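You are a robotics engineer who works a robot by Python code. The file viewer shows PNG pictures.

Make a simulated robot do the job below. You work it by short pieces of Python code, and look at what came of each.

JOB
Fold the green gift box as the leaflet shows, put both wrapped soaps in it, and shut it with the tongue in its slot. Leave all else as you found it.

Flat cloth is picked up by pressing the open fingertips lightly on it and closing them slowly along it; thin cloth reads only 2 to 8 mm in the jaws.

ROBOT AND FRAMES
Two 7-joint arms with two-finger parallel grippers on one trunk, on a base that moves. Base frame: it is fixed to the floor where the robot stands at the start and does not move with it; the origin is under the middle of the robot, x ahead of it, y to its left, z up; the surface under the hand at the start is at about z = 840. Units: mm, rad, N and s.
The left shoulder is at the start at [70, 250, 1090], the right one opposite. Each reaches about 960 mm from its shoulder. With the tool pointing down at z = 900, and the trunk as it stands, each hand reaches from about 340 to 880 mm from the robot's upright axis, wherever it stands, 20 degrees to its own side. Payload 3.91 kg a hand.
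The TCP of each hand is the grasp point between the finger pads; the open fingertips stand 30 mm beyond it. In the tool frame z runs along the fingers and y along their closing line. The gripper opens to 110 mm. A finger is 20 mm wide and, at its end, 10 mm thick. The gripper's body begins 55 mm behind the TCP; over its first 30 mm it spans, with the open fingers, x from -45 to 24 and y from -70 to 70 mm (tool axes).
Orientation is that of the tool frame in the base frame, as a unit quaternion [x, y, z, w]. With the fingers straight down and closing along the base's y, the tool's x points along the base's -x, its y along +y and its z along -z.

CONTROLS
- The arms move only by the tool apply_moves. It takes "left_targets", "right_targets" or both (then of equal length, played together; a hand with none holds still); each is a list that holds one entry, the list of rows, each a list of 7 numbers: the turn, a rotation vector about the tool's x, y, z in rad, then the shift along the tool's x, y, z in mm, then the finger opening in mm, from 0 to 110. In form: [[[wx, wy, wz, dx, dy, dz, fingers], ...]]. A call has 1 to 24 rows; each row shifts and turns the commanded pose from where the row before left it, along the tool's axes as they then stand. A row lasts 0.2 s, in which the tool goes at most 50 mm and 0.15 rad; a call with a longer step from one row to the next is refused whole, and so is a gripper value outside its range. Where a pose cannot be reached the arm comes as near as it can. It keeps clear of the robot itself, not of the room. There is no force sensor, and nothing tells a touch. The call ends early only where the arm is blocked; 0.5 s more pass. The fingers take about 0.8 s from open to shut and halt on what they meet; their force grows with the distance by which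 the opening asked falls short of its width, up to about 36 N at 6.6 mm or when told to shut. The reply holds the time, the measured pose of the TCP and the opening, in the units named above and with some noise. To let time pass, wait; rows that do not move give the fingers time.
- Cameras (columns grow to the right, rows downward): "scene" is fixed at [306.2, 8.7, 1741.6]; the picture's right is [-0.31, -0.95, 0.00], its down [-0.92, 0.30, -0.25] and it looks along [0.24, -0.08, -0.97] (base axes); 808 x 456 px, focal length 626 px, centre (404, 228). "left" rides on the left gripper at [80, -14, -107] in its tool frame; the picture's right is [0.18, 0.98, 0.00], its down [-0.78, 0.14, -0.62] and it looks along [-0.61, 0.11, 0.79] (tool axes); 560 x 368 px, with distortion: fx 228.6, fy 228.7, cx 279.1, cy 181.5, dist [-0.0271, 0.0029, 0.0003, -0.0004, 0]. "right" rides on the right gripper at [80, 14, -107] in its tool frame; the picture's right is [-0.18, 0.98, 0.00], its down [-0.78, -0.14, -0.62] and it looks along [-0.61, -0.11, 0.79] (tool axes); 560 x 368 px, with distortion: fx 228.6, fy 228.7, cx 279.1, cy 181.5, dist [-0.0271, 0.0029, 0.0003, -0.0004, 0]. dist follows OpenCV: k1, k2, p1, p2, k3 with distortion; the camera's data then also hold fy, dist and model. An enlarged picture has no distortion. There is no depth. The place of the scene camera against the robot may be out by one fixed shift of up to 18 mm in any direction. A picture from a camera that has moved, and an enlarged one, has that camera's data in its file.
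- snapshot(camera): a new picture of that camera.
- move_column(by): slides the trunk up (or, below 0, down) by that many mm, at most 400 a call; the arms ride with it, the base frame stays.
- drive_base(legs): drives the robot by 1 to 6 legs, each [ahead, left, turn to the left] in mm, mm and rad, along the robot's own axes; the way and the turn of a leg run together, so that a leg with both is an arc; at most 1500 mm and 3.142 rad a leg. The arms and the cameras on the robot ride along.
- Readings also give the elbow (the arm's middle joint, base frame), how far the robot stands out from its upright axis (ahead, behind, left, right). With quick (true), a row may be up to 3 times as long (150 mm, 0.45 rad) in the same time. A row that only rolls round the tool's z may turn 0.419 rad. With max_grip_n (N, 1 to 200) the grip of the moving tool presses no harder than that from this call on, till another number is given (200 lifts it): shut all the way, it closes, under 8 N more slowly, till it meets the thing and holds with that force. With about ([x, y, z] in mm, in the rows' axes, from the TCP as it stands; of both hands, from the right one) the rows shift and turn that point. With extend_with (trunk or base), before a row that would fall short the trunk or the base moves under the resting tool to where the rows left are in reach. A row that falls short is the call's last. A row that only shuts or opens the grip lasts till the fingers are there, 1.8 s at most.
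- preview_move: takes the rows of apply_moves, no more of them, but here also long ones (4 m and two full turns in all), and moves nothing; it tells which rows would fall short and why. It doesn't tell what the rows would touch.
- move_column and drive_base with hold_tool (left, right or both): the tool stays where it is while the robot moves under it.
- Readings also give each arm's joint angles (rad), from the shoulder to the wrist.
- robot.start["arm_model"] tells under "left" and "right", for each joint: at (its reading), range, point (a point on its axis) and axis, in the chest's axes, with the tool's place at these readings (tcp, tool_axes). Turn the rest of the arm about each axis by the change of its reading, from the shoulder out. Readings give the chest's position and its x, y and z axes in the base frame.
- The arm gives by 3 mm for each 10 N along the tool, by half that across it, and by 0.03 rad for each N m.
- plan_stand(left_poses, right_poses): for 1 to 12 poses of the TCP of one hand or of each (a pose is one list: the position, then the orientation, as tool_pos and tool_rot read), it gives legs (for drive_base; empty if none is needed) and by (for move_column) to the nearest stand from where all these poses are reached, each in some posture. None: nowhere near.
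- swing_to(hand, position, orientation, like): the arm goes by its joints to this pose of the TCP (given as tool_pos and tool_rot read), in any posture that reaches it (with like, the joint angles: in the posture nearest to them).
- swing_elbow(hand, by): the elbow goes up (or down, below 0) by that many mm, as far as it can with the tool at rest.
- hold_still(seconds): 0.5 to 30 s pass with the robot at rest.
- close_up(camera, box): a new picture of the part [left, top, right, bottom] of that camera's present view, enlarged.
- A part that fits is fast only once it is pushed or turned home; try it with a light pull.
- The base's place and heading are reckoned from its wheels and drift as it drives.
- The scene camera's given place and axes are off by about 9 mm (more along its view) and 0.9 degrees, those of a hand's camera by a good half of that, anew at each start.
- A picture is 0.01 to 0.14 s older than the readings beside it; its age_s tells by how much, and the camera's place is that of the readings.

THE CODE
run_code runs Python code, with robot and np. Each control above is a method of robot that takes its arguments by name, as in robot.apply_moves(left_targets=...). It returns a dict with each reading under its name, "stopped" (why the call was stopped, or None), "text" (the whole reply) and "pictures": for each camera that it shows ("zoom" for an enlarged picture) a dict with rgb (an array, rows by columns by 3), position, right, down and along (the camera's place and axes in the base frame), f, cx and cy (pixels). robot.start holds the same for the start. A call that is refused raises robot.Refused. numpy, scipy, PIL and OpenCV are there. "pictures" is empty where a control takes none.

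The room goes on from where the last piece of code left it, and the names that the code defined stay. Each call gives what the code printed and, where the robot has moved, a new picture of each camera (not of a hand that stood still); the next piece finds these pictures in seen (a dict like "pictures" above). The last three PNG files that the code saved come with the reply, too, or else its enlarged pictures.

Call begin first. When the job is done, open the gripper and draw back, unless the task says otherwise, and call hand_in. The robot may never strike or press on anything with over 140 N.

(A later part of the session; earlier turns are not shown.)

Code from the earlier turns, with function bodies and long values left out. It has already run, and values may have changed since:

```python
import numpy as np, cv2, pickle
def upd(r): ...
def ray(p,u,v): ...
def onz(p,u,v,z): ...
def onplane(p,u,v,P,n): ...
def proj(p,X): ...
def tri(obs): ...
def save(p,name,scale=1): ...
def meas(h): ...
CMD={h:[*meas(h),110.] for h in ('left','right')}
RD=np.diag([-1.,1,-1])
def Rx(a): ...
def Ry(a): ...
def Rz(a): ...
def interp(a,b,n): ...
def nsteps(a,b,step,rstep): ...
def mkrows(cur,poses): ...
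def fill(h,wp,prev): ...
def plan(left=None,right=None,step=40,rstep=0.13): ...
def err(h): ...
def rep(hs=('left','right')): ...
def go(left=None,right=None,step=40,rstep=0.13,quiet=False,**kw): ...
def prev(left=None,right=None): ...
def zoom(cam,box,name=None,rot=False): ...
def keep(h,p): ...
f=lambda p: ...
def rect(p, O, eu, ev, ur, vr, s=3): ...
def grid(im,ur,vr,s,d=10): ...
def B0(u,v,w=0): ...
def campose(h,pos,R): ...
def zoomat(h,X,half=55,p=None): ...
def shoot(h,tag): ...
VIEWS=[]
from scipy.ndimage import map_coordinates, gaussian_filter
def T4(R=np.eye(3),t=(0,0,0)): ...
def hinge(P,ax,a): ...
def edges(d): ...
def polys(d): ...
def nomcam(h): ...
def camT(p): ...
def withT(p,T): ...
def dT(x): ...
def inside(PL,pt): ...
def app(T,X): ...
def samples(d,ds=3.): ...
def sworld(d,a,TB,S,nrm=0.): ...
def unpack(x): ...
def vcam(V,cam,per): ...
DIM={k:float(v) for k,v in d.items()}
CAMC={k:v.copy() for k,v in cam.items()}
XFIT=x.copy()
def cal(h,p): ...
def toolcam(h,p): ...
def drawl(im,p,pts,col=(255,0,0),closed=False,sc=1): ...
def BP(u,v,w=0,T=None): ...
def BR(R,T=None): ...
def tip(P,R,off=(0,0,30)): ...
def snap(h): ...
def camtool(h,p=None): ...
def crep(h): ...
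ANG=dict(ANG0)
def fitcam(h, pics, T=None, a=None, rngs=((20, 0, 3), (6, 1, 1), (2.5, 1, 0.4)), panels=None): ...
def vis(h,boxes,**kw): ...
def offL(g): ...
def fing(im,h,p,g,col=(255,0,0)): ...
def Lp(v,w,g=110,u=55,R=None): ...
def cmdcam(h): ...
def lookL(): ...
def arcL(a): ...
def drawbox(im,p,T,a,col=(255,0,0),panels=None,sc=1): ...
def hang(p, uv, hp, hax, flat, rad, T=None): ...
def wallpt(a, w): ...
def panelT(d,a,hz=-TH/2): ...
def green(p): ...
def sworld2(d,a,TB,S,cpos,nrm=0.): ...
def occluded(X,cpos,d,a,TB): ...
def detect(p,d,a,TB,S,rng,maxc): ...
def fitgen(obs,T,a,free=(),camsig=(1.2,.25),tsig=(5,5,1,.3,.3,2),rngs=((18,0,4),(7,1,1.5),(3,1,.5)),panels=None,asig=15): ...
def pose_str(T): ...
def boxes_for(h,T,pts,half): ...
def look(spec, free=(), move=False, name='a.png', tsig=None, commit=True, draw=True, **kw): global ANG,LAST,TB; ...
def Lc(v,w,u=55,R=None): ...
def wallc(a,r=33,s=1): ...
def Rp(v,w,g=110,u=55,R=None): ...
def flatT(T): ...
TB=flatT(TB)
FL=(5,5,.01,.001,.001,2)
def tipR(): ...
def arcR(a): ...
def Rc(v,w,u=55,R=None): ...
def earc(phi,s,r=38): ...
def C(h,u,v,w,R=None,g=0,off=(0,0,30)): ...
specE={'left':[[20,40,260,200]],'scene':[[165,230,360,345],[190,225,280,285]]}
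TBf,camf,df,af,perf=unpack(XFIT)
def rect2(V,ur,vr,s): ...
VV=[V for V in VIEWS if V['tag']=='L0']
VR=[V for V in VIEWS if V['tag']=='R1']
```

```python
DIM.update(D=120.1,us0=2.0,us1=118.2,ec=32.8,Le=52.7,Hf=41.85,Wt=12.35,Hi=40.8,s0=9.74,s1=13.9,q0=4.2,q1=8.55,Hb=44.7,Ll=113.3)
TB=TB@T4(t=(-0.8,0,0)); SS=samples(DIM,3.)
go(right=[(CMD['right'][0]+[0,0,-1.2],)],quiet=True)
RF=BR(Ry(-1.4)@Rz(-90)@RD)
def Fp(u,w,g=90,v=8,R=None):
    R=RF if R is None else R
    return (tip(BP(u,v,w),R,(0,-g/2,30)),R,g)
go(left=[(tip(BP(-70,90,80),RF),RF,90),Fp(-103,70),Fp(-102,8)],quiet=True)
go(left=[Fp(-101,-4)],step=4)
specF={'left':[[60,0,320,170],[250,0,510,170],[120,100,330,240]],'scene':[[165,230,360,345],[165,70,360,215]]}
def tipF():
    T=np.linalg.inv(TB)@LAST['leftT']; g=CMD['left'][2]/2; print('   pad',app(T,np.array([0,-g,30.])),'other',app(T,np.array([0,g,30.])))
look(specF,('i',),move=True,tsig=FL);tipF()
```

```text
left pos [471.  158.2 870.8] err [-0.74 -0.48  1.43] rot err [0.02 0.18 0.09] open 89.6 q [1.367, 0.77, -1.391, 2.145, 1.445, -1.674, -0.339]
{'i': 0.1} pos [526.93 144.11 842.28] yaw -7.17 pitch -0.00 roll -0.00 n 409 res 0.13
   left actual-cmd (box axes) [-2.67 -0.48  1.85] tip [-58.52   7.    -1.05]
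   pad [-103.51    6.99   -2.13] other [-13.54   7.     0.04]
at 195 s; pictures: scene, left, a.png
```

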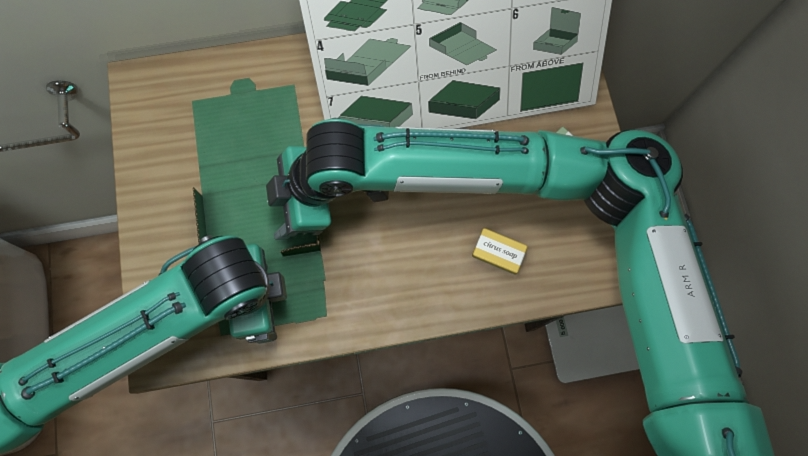

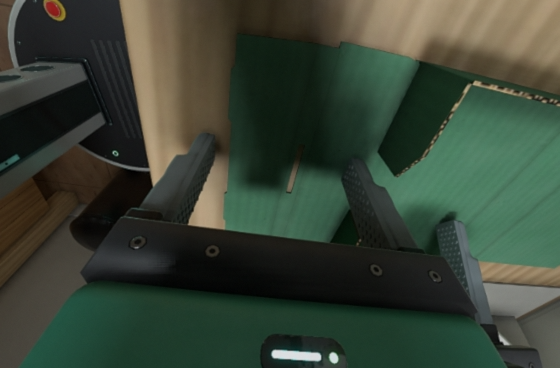

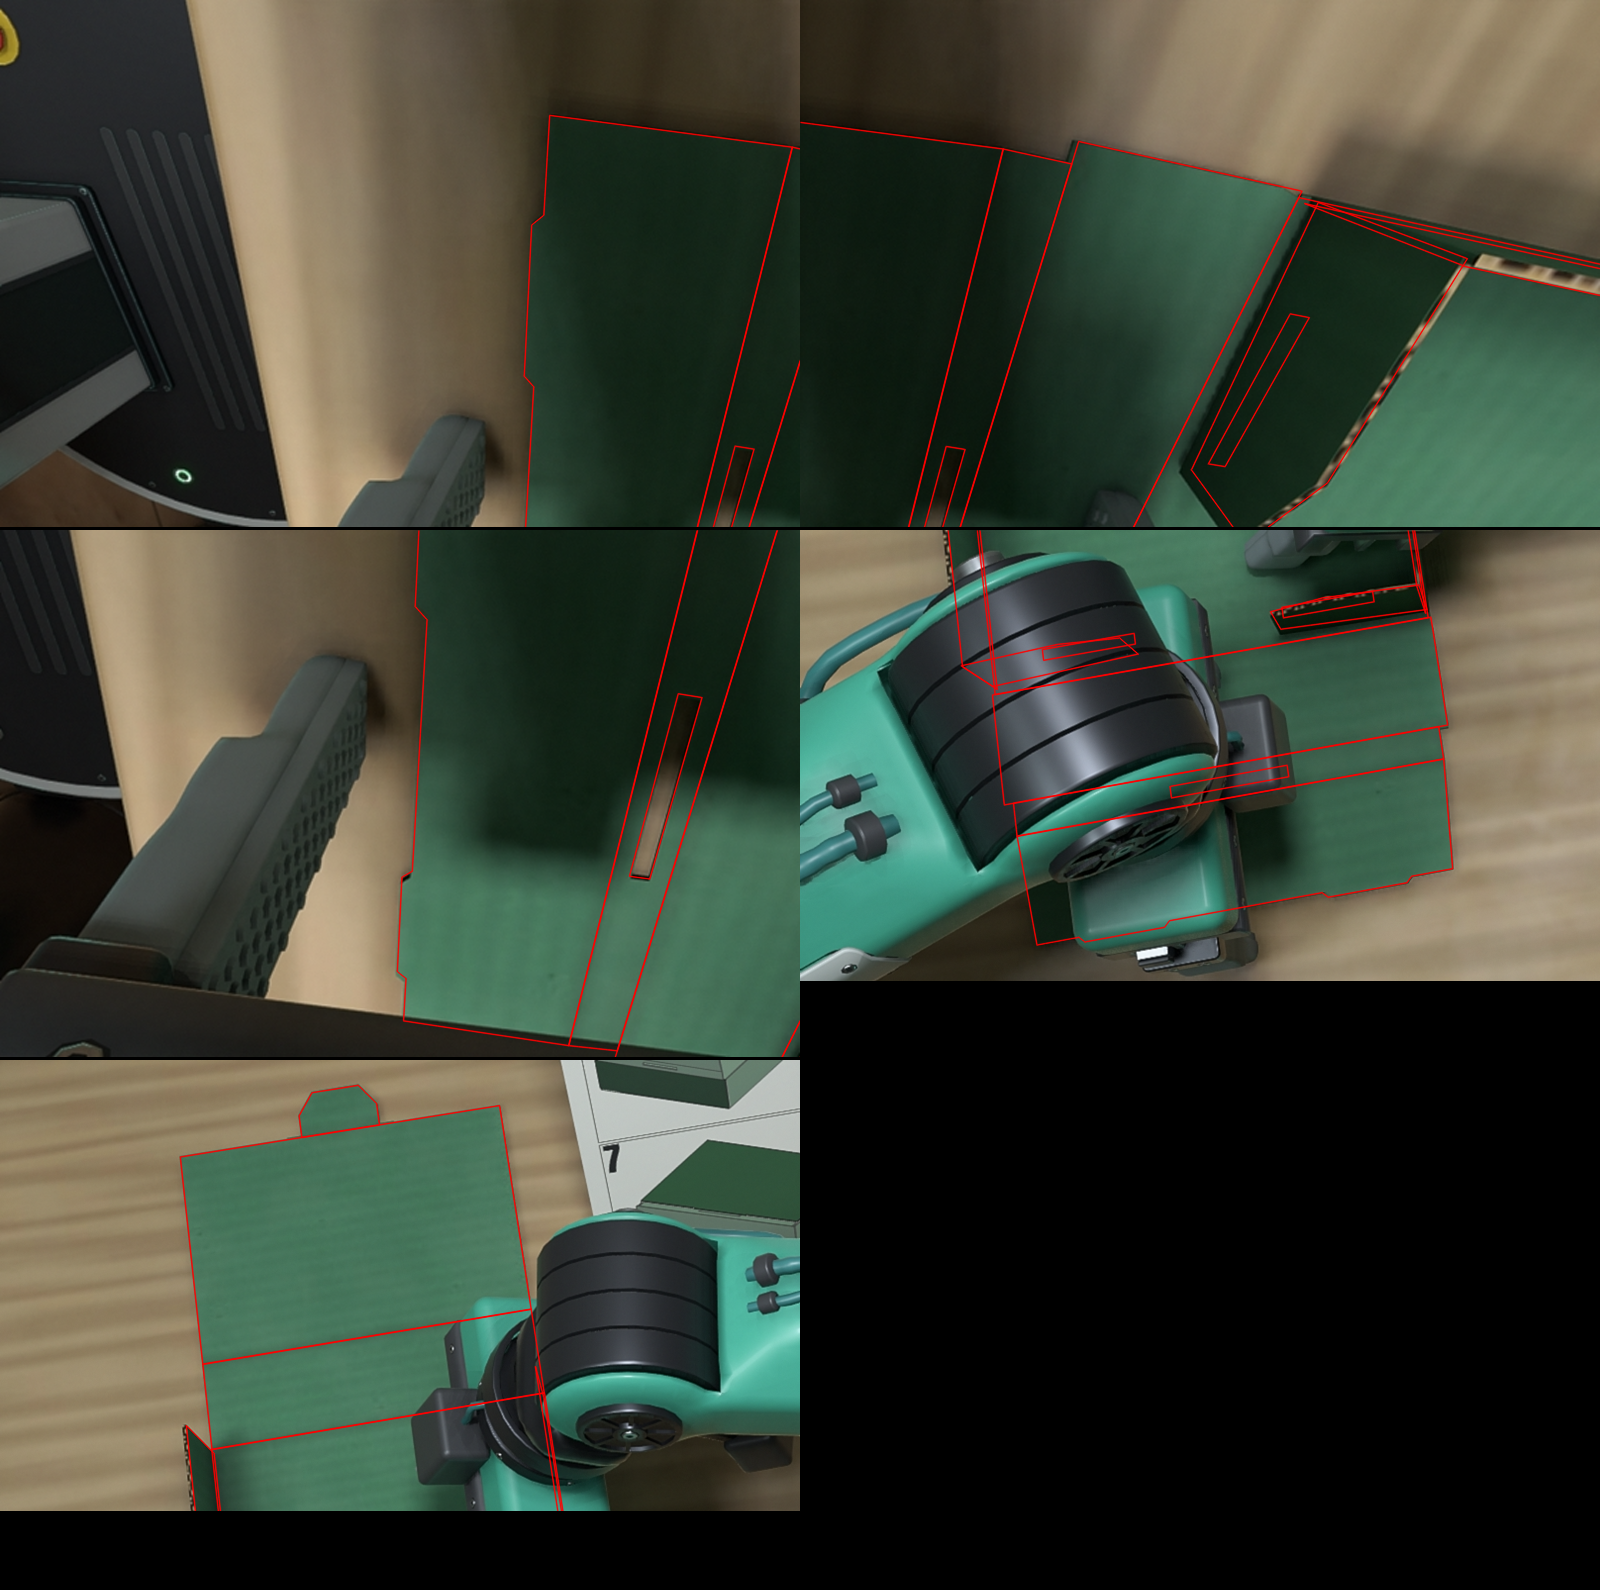

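```python
RF=BR(Ry(-1.1)@Rz(-90)@RD)
go(left=[Fp(-96,-4.6),Fp(-92.5,-4.8)],step=1.5,quiet=True)
go(left=[Fp(-89.8,-4.8)],step=1,quiet=True)
specF={'left':[[150,0,400,165],[150,100,350,230]],'scene':[[165,230,360,345],[165,70,360,215]]}
look(specF,('i',),move=True,tsig=FL,name=None);tipF()
def arcF(a,pre=2.6): a=np.radians(a); return Fp(-41.85-(53.15-pre)*np.cos(a)+2.6,-4.0+53.15*np.sin(a))
go(left=[arcF(a) for a in (3,6,10,14,18)],step=5,quiet=True); ANG.update(f=1,t=10,i=10)
look(specF,('f','t','i'),move=True,tsig=FL);tipF()
```

```text
{'i': 0.2} pos [527.07 144.05 842.28] yaw -7.19 pitch -0.00 roll -0.00 n 370 res 0.14
   left actual-cmd (box axes) [-3.71 -0.28  2.29] tip [-48.91   7.66  -1.65]
   pad [-93.91   7.64  -2.14] other [-3.92  7.68 -1.15]
{'f': -1.7, 't': 10.4, 'i': -7.6} pos [527.   144.34 842.28] yaw -7.39 pitch -0.00 roll -0.00 n 421 res 0.18
   left actual-cmd (box axes) [-1.66 -1.55  1.68] tip [-44.07   6.11  14.97]
   pad [-89.07   5.97  14.35] other [ 0.92  6.25 15.59]
at 199 s; pictures: scene, left, a.png
```

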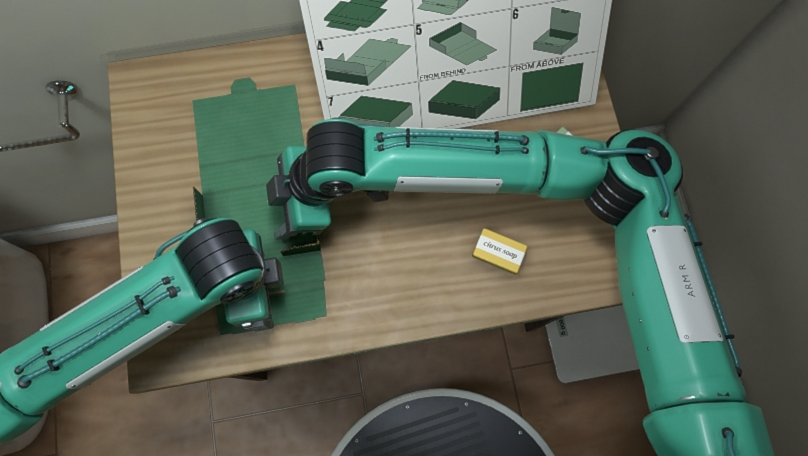

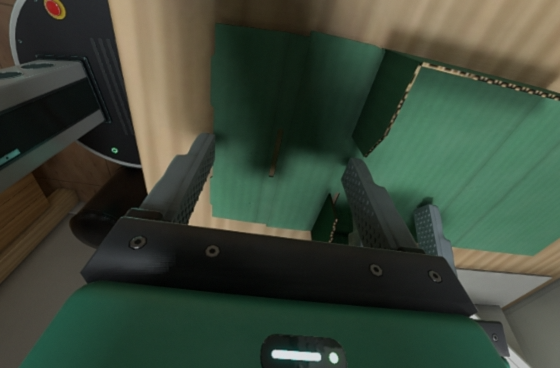

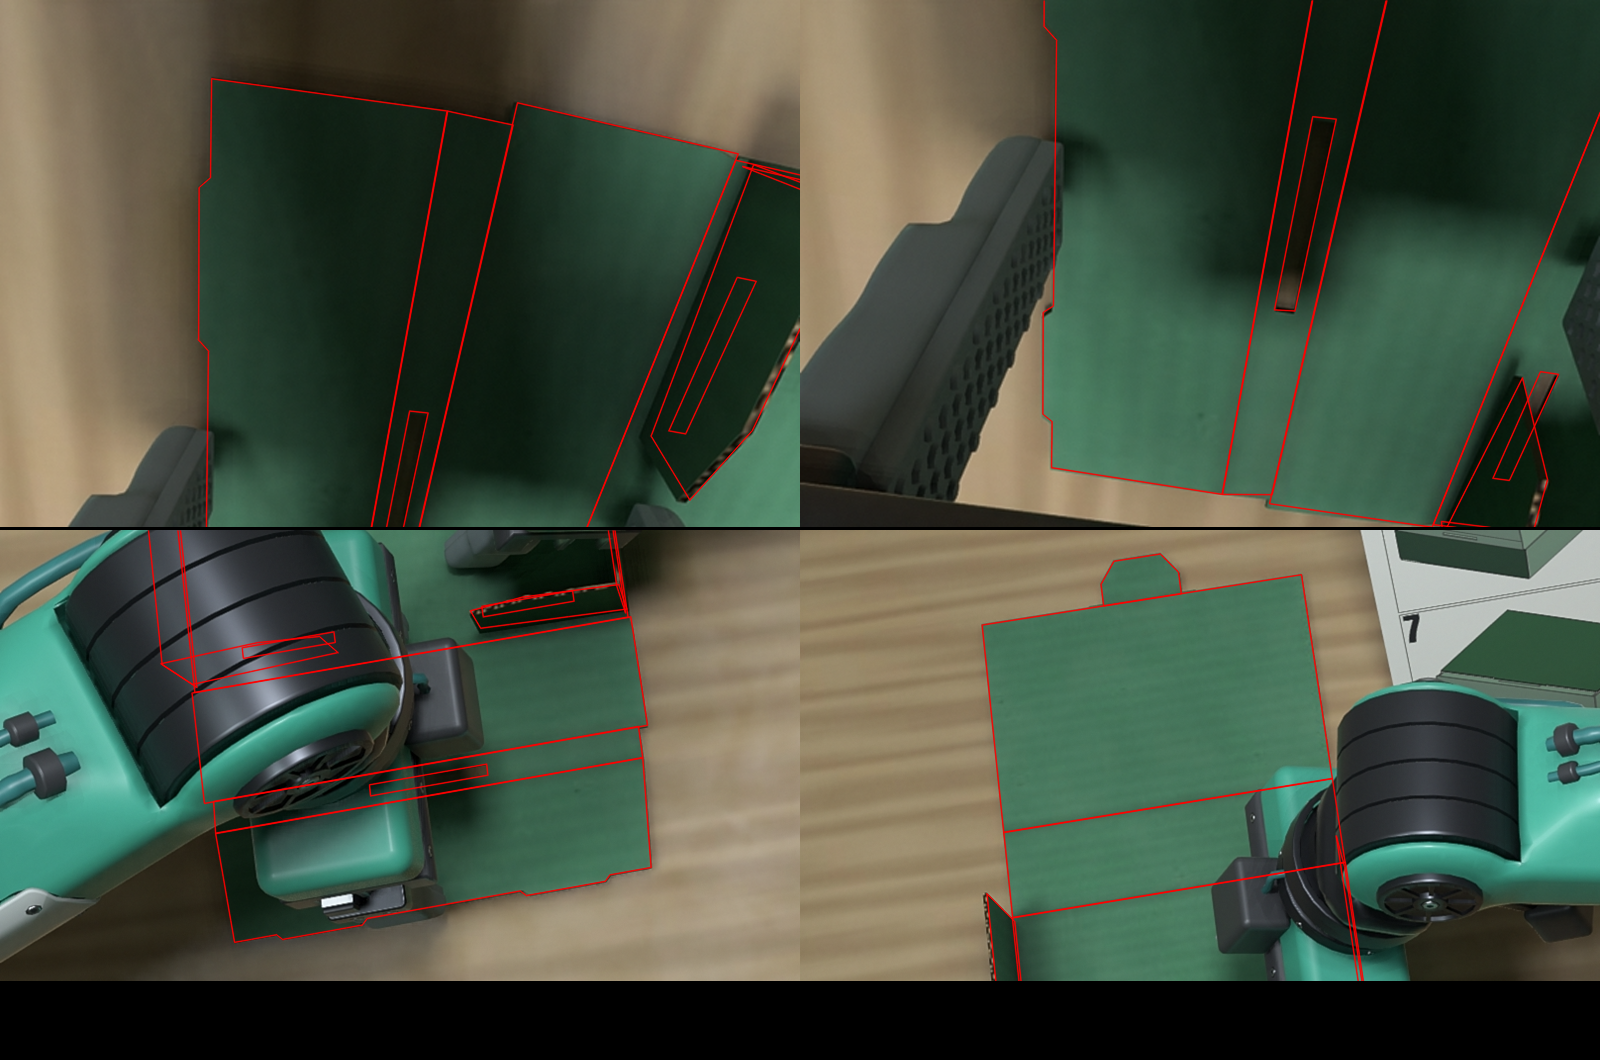

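```python
RF=BR(Ry(-1.5)@Rz(-90)@RD); ANG.update(f=0,t=0,i=1)
go(left=[Fp(-100,10),Fp(-100,-3),Fp(-97,-4.6)],step=5,quiet=True)
specF={'left':[[150,0,400,165],[150,100,350,230]],'scene':[[165,230,360,345]]}
look(specF,('i',),move=True,tsig=FL,name=None);tipF()
for u,w in ((-93,-4.8),(-90.5,-4.8),(-90,-2),(-89.5,1)):
    go(left=[Fp(u,w)],step=1.2,quiet=True)
    look(specF,('i',),move=True,tsig=FL,name=None);tipF()
zoom('left',[170,100,290,180],'a.png')
```

```text
{'i': 1.6} pos [527.68 143.94 842.28] yaw -7.47 pitch -0.00 roll -0.00 n 197 res 0.15
   left actual-cmd (box axes) [-2.07 -0.94  2.08] tip [-54.92   7.18  -1.35]
   pad [-99.91   7.01  -2.36] other [-9.94  7.35 -0.33]
{'i': 2.0} pos [527.46 144.04 842.28] yaw -7.39 pitch -0.00 roll -0.00 n 200 res 0.17
   left actual-cmd (box axes) [-1.74 -0.91  2.42] tip [-49.76   6.99  -1.21]
   pad [-94.75   7.03  -2.02] other [-4.76  6.94 -0.4 ]
{'i': 1.1} pos [527.63 143.92 842.28] yaw -7.44 pitch -0.00 roll -0.00 n 201 res 0.21
   left actual-cmd (box axes) [-3.   -0.83  2.09] tip [-49.     7.12  -1.54]
   pad [-93.99   7.17  -2.28] other [-4.01  7.06 -0.79]
{'i': 2.3} pos [527.7  144.01 842.28] yaw -7.49 pitch -0.00 roll -0.00 n 207 res 0.19
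   left actual-cmd (box axes) [-3.46 -0.7   0.45] tip [-48.75   7.21  -0.37]
   pad [-93.74   7.31  -1.23] other [-3.76  7.11  0.49]
{'i': 5.7} pos [527.76 144.07 842.28] yaw -7.65 pitch -0.00 roll -0.00 n 194 res 0.30
   left actual-cmd (box axes) [-3.65 -0.85 -0.02] tip [-48.39   7.21   2.15]
   pad [-93.38   7.4    1.2 ] other [-3.4   7.01  3.1 ]
at 205 s; pictures: scene, left, a.png
```

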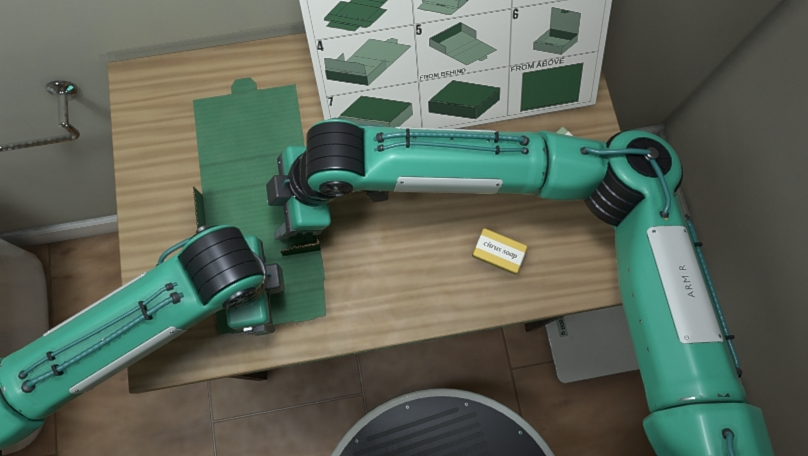

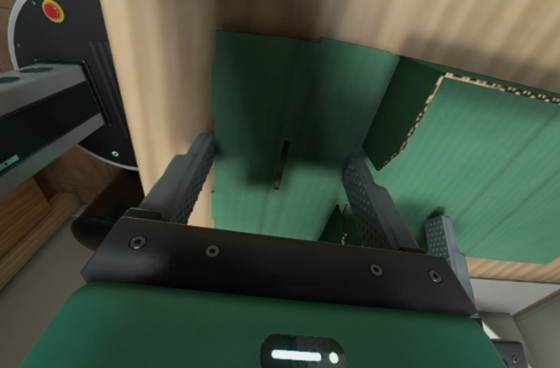

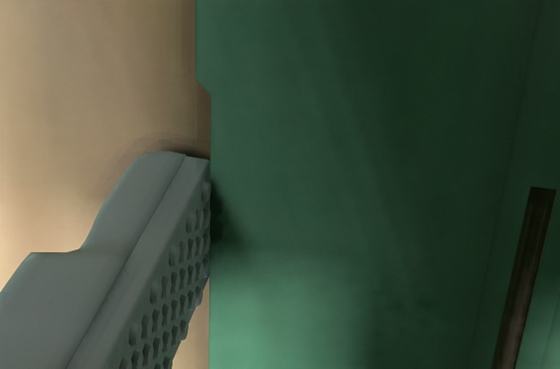

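```python
def arcF(a,pre=3.0): a=np.radians(a); return Fp(-41.85-(53.15-pre)*np.cos(a)+2.2,-3.6+53.15*np.sin(a))
for seg,gs in (((8,11),(1,5,7)),((14,18),(0,10,12))):
    go(left=[arcF(a) for a in seg],step=2,quiet=True); ANG.update(f=gs[0],t=gs[1],i=gs[2])
    look(specF,('f','t','i'),move=True,tsig=FL);tipF()
```

```text
{'f': 0.0, 't': 21.3, 'i': -13.3} pos [527.54 143.93 842.28] yaw -7.79 pitch -0.00 roll -0.00 n 203 res 0.24
   left actual-cmd (box axes) [-3.34 -1.06  0.54] tip [-47.42   7.26   8.25]
   pad [-92.42   7.29   7.63] other [-2.43  7.23  8.88]
{'f': 1.7, 't': 21.0, 'i': -5.9} pos [527.67 143.89 842.28] yaw -7.82 pitch -0.00 roll -0.00 n 216 res 0.23
   left actual-cmd (box axes) [-3.28 -0.86  1.43] tip [-46.18   7.38  15.42]
   pad [-91.17   7.26  14.83] other [-1.18  7.49 16.02]
at 207 s; pictures: scene, left, a.png
```

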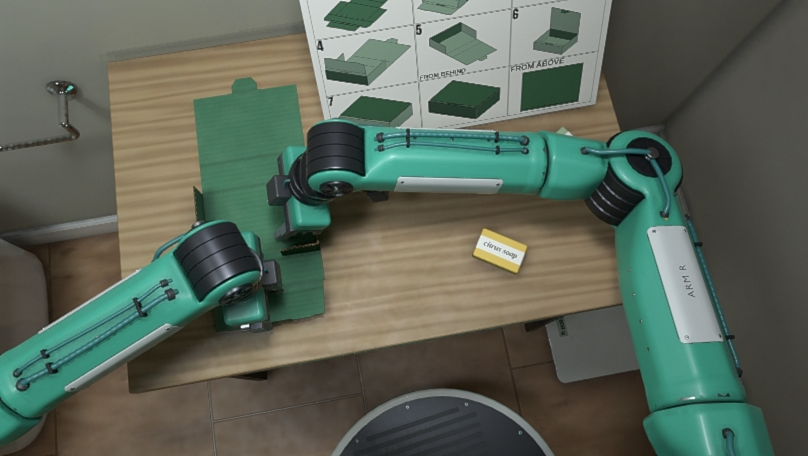

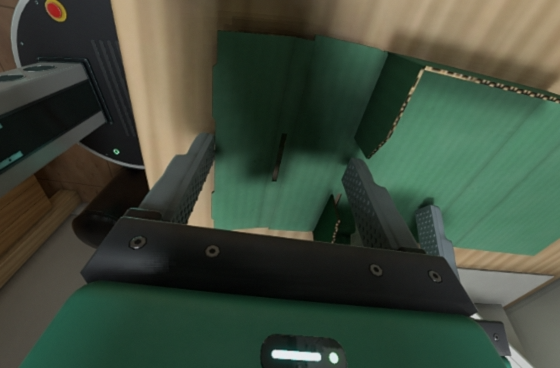

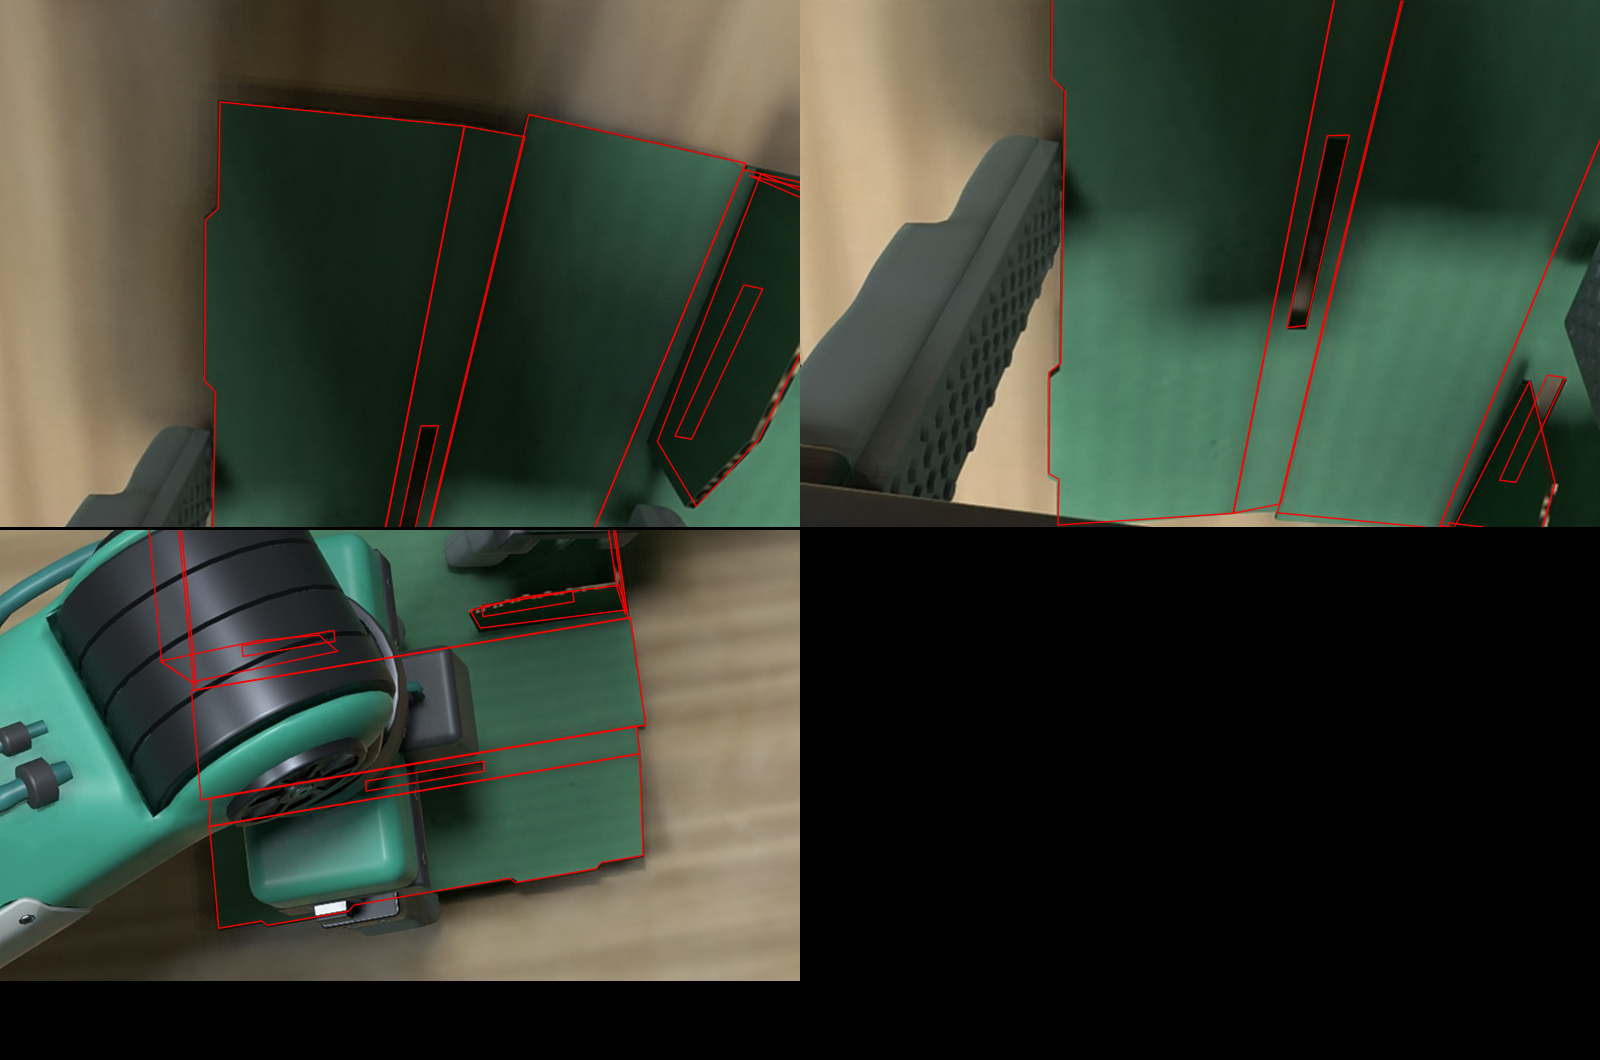

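```python
for seg,gs in (((22,26,30,34),(1,35,0)),((38,42,46,50,55,60),(1,60,2))):
    go(left=[arcF(a,2.8) for a in seg],step=4,quiet=True); ANG.update(f=gs[0],t=gs[1],i=gs[2])
    look({'left':[[150,0,420,180],[150,100,370,250]],'scene':[[165,230,360,345]]},('f','t','i'),move=True,tsig=FL);tipF()
```

```text
{'f': 6.4, 't': 20.4, 'i': 6.3} pos [528.1  143.88 842.28] yaw -7.70 pitch -0.00 roll -0.00 n 265 res 0.30
   left actual-cmd (box axes) [-4.12 -0.96  2.68] tip [-41.12   7.29  29.98]
   pad [-86.11   7.2   29.09] other [ 3.87  7.38 30.87]
{'f': 2.7, 't': 47.4, 'i': 15.4} pos [527.78 143.98 842.28] yaw -7.74 pitch -0.00 roll -0.00 n 339 res 0.31
   left actual-cmd (box axes) [-1.56 -0.87  2.52] tip [-21.58   7.26  46.12]
   pad [-66.58   7.23  45.7 ] other [23.42  7.29 46.55]
at 210 s; pictures: scene, left, a.png
```

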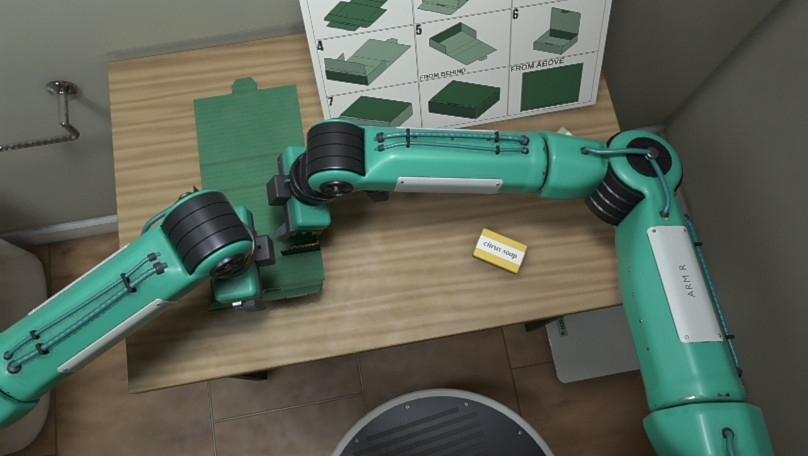

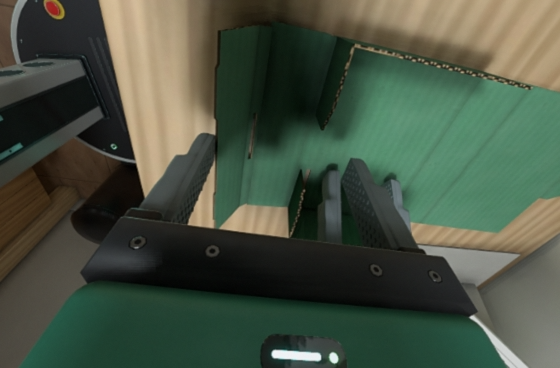

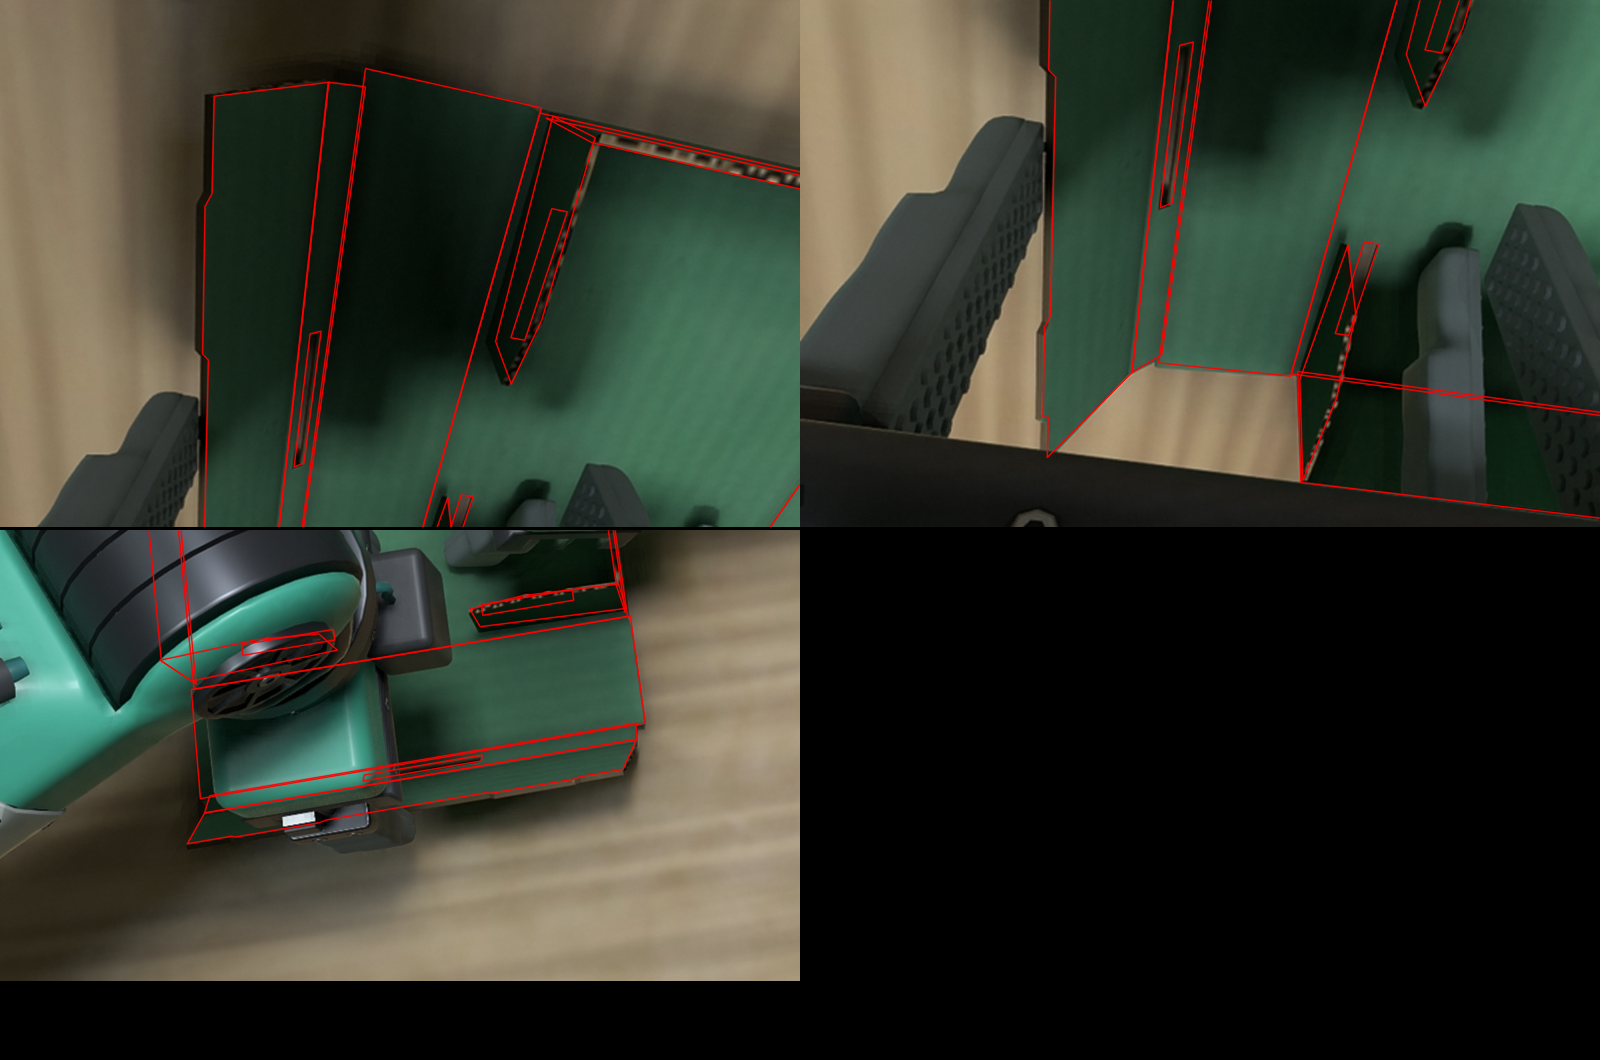

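```python
def Fq(u,w,g=90): return Fp(u+1.6,w-2.3,g)
go(left=[Fq(-60,47),Fq(-54,46),Fq(-50,42),Fq(-48,30),Fq(-47,18)],step=4,quiet=True)
go(left=[Fq(-47,18,g) for g in (85,80,75,70,65,60)],step=4,quiet=True)
go(left=[Fq(-47,11,60),Fq(-43,11,60)],step=3,quiet=True)
ANG.update(f=2,t=88,i=6)
look({'left':[[150,0,420,180],[150,100,370,250]],'scene':[[165,230,360,345]]},('f','t','i'),move=True,tsig=FL);tipF()
```

```text
{'f': 16.7, 't': 55.4, 'i': 26.3} pos [528.06 147.01 842.28] yaw -7.39 pitch -0.00 roll -0.00 n 156 res 0.50
   left actual-cmd (box axes) [-2.6   1.48  0.09] tip [-14.36   6.75   9.56]
   pad [-44.36   6.73   9.29] other [15.64  6.76  9.83]
at 216 s; pictures: scene, left, a.png
```

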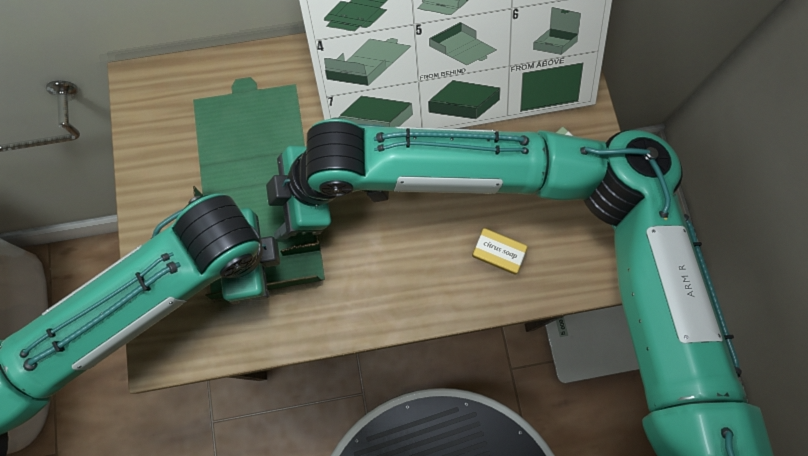

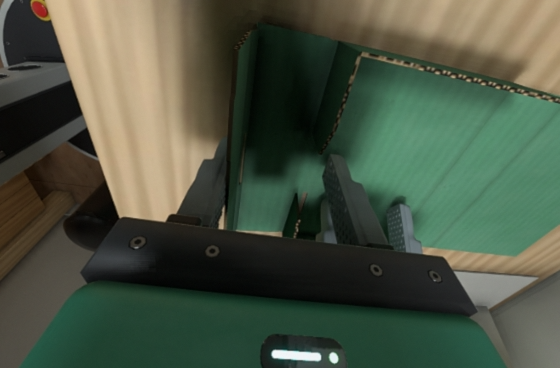

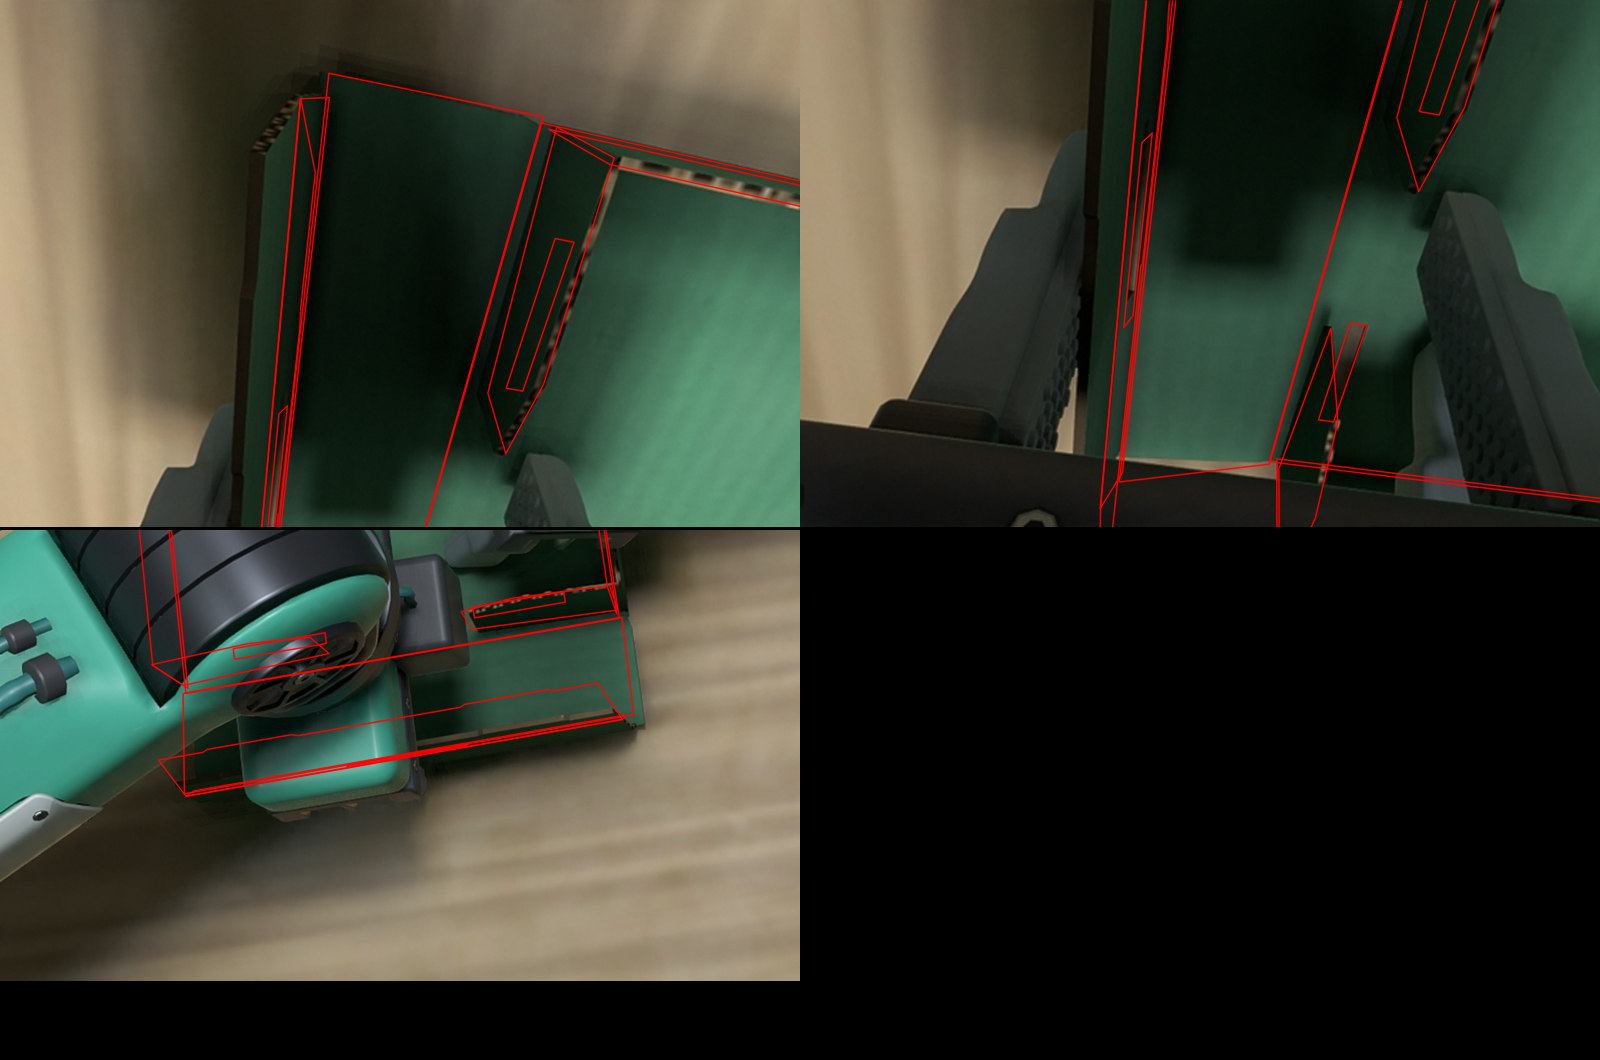

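```python
TB=T4(Rz(-7.74),(527.78,143.98,842.28))
specS={'scene':[[165,230,360,345],[165,70,360,215]]}
def pose_only(spec=specS,panels=('base','b','l','g','sl','sr','el','er')): 
    look(spec,(),move=True,tsig=FL,name=None,panels=panels)
pose_only()
go(left=[Fq(-39,12,60),Fq(-35,12,60)],step=2,quiet=True)
ANG.update(f=1,t=120,i=5)
look({'left':[[150,0,420,180],[150,100,370,250]],'scene':[[165,230,360,345]],'right':[[330,30,560,200]]},(),panels=('base','b','l','g','sl','sr','el','er'));tipF()
```

```text
{} pos [527.92 144.45 842.28] yaw -7.74 pitch -0.00 roll -0.00 n 185 res 0.14
{}  n 84 res 0.47
   left actual-cmd (box axes) [-3.41 -1.29 -0.76] tip [-7.26  6.97  9.71]
   right actual-cmd (box axes) [-0.   -0.07 -0.18] tip [ 64.84 -25.95  -1.19]
   pad [-37.25   7.12   9.37] other [22.74  6.83 10.06]
at 217 s; pictures: scene, left, a.png
```

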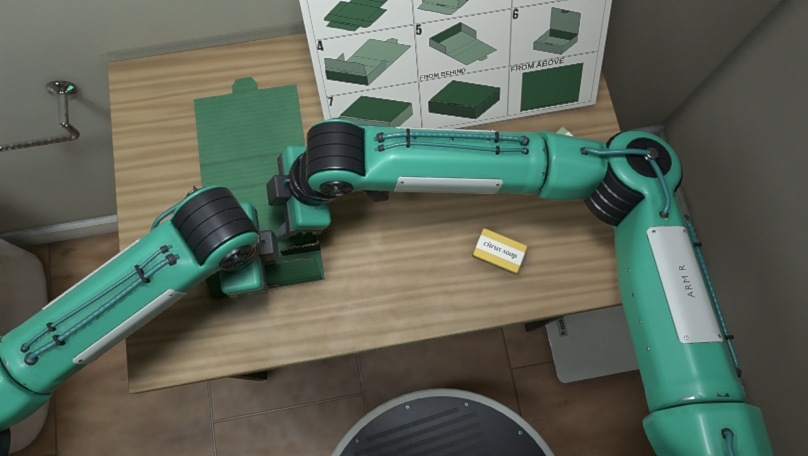

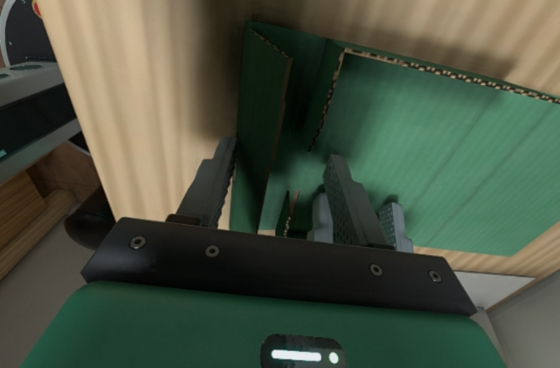

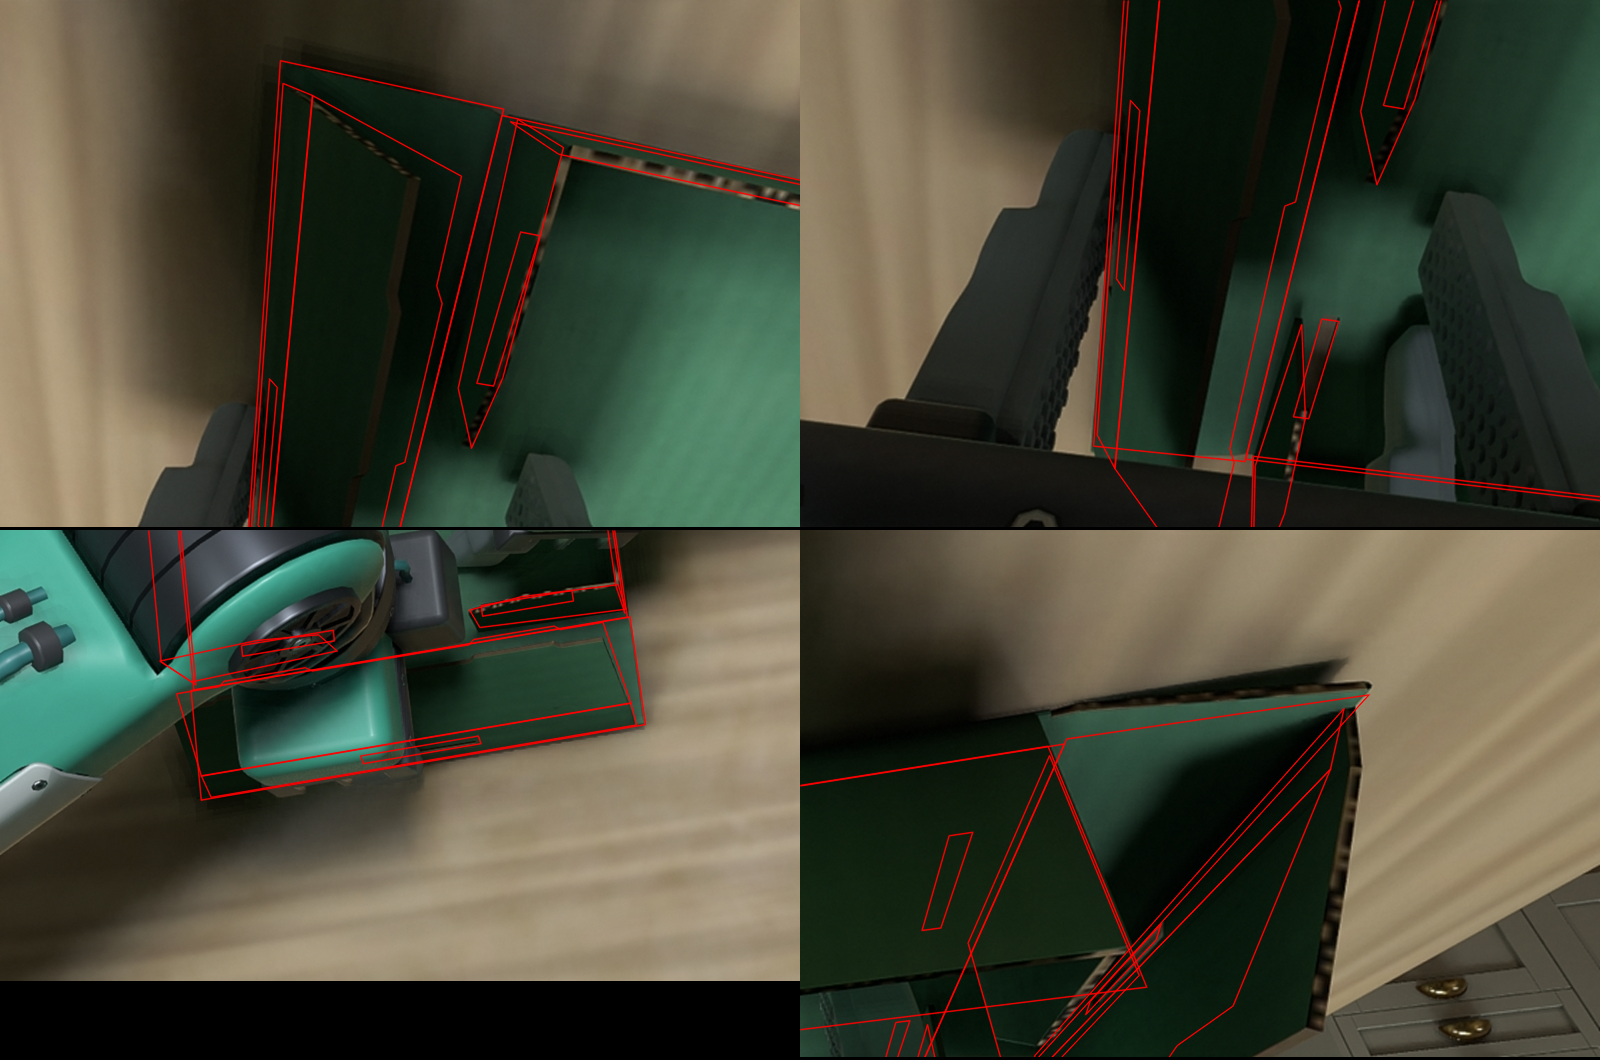

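```python
def cmdcam(h):
    p=snap(h); return camT(p)@dT(CAMC[h])
go(left=[Fq(-32,12.5,60),Fq(-29.5,12.5,60)],step=1.5,quiet=True)
ANG.update(f=4,t=130,i=0)
specP={'right':[[330,30,560,200],[60,20,340,200]],'left':[[150,0,420,180]],'scene':[[165,230,360,345]]}
look(specP,('f','t','i'),camsig=(.8,.12));tipF()
```

```text
{'f': -0.6, 't': 122.7, 'i': 11.9}  n 230 res 0.38
   right actual-cmd (box axes) [-0.74 -0.06  5.36] tip [ 64.3  -25.63   4.51]
   left actual-cmd (box axes) [-2.38 -0.41  1.01] tip [-0.7   7.78 11.99]
   pad [-30.69   7.79  11.61] other [29.3   7.77 12.37]
at 219 s; pictures: scene, left, a.png
```

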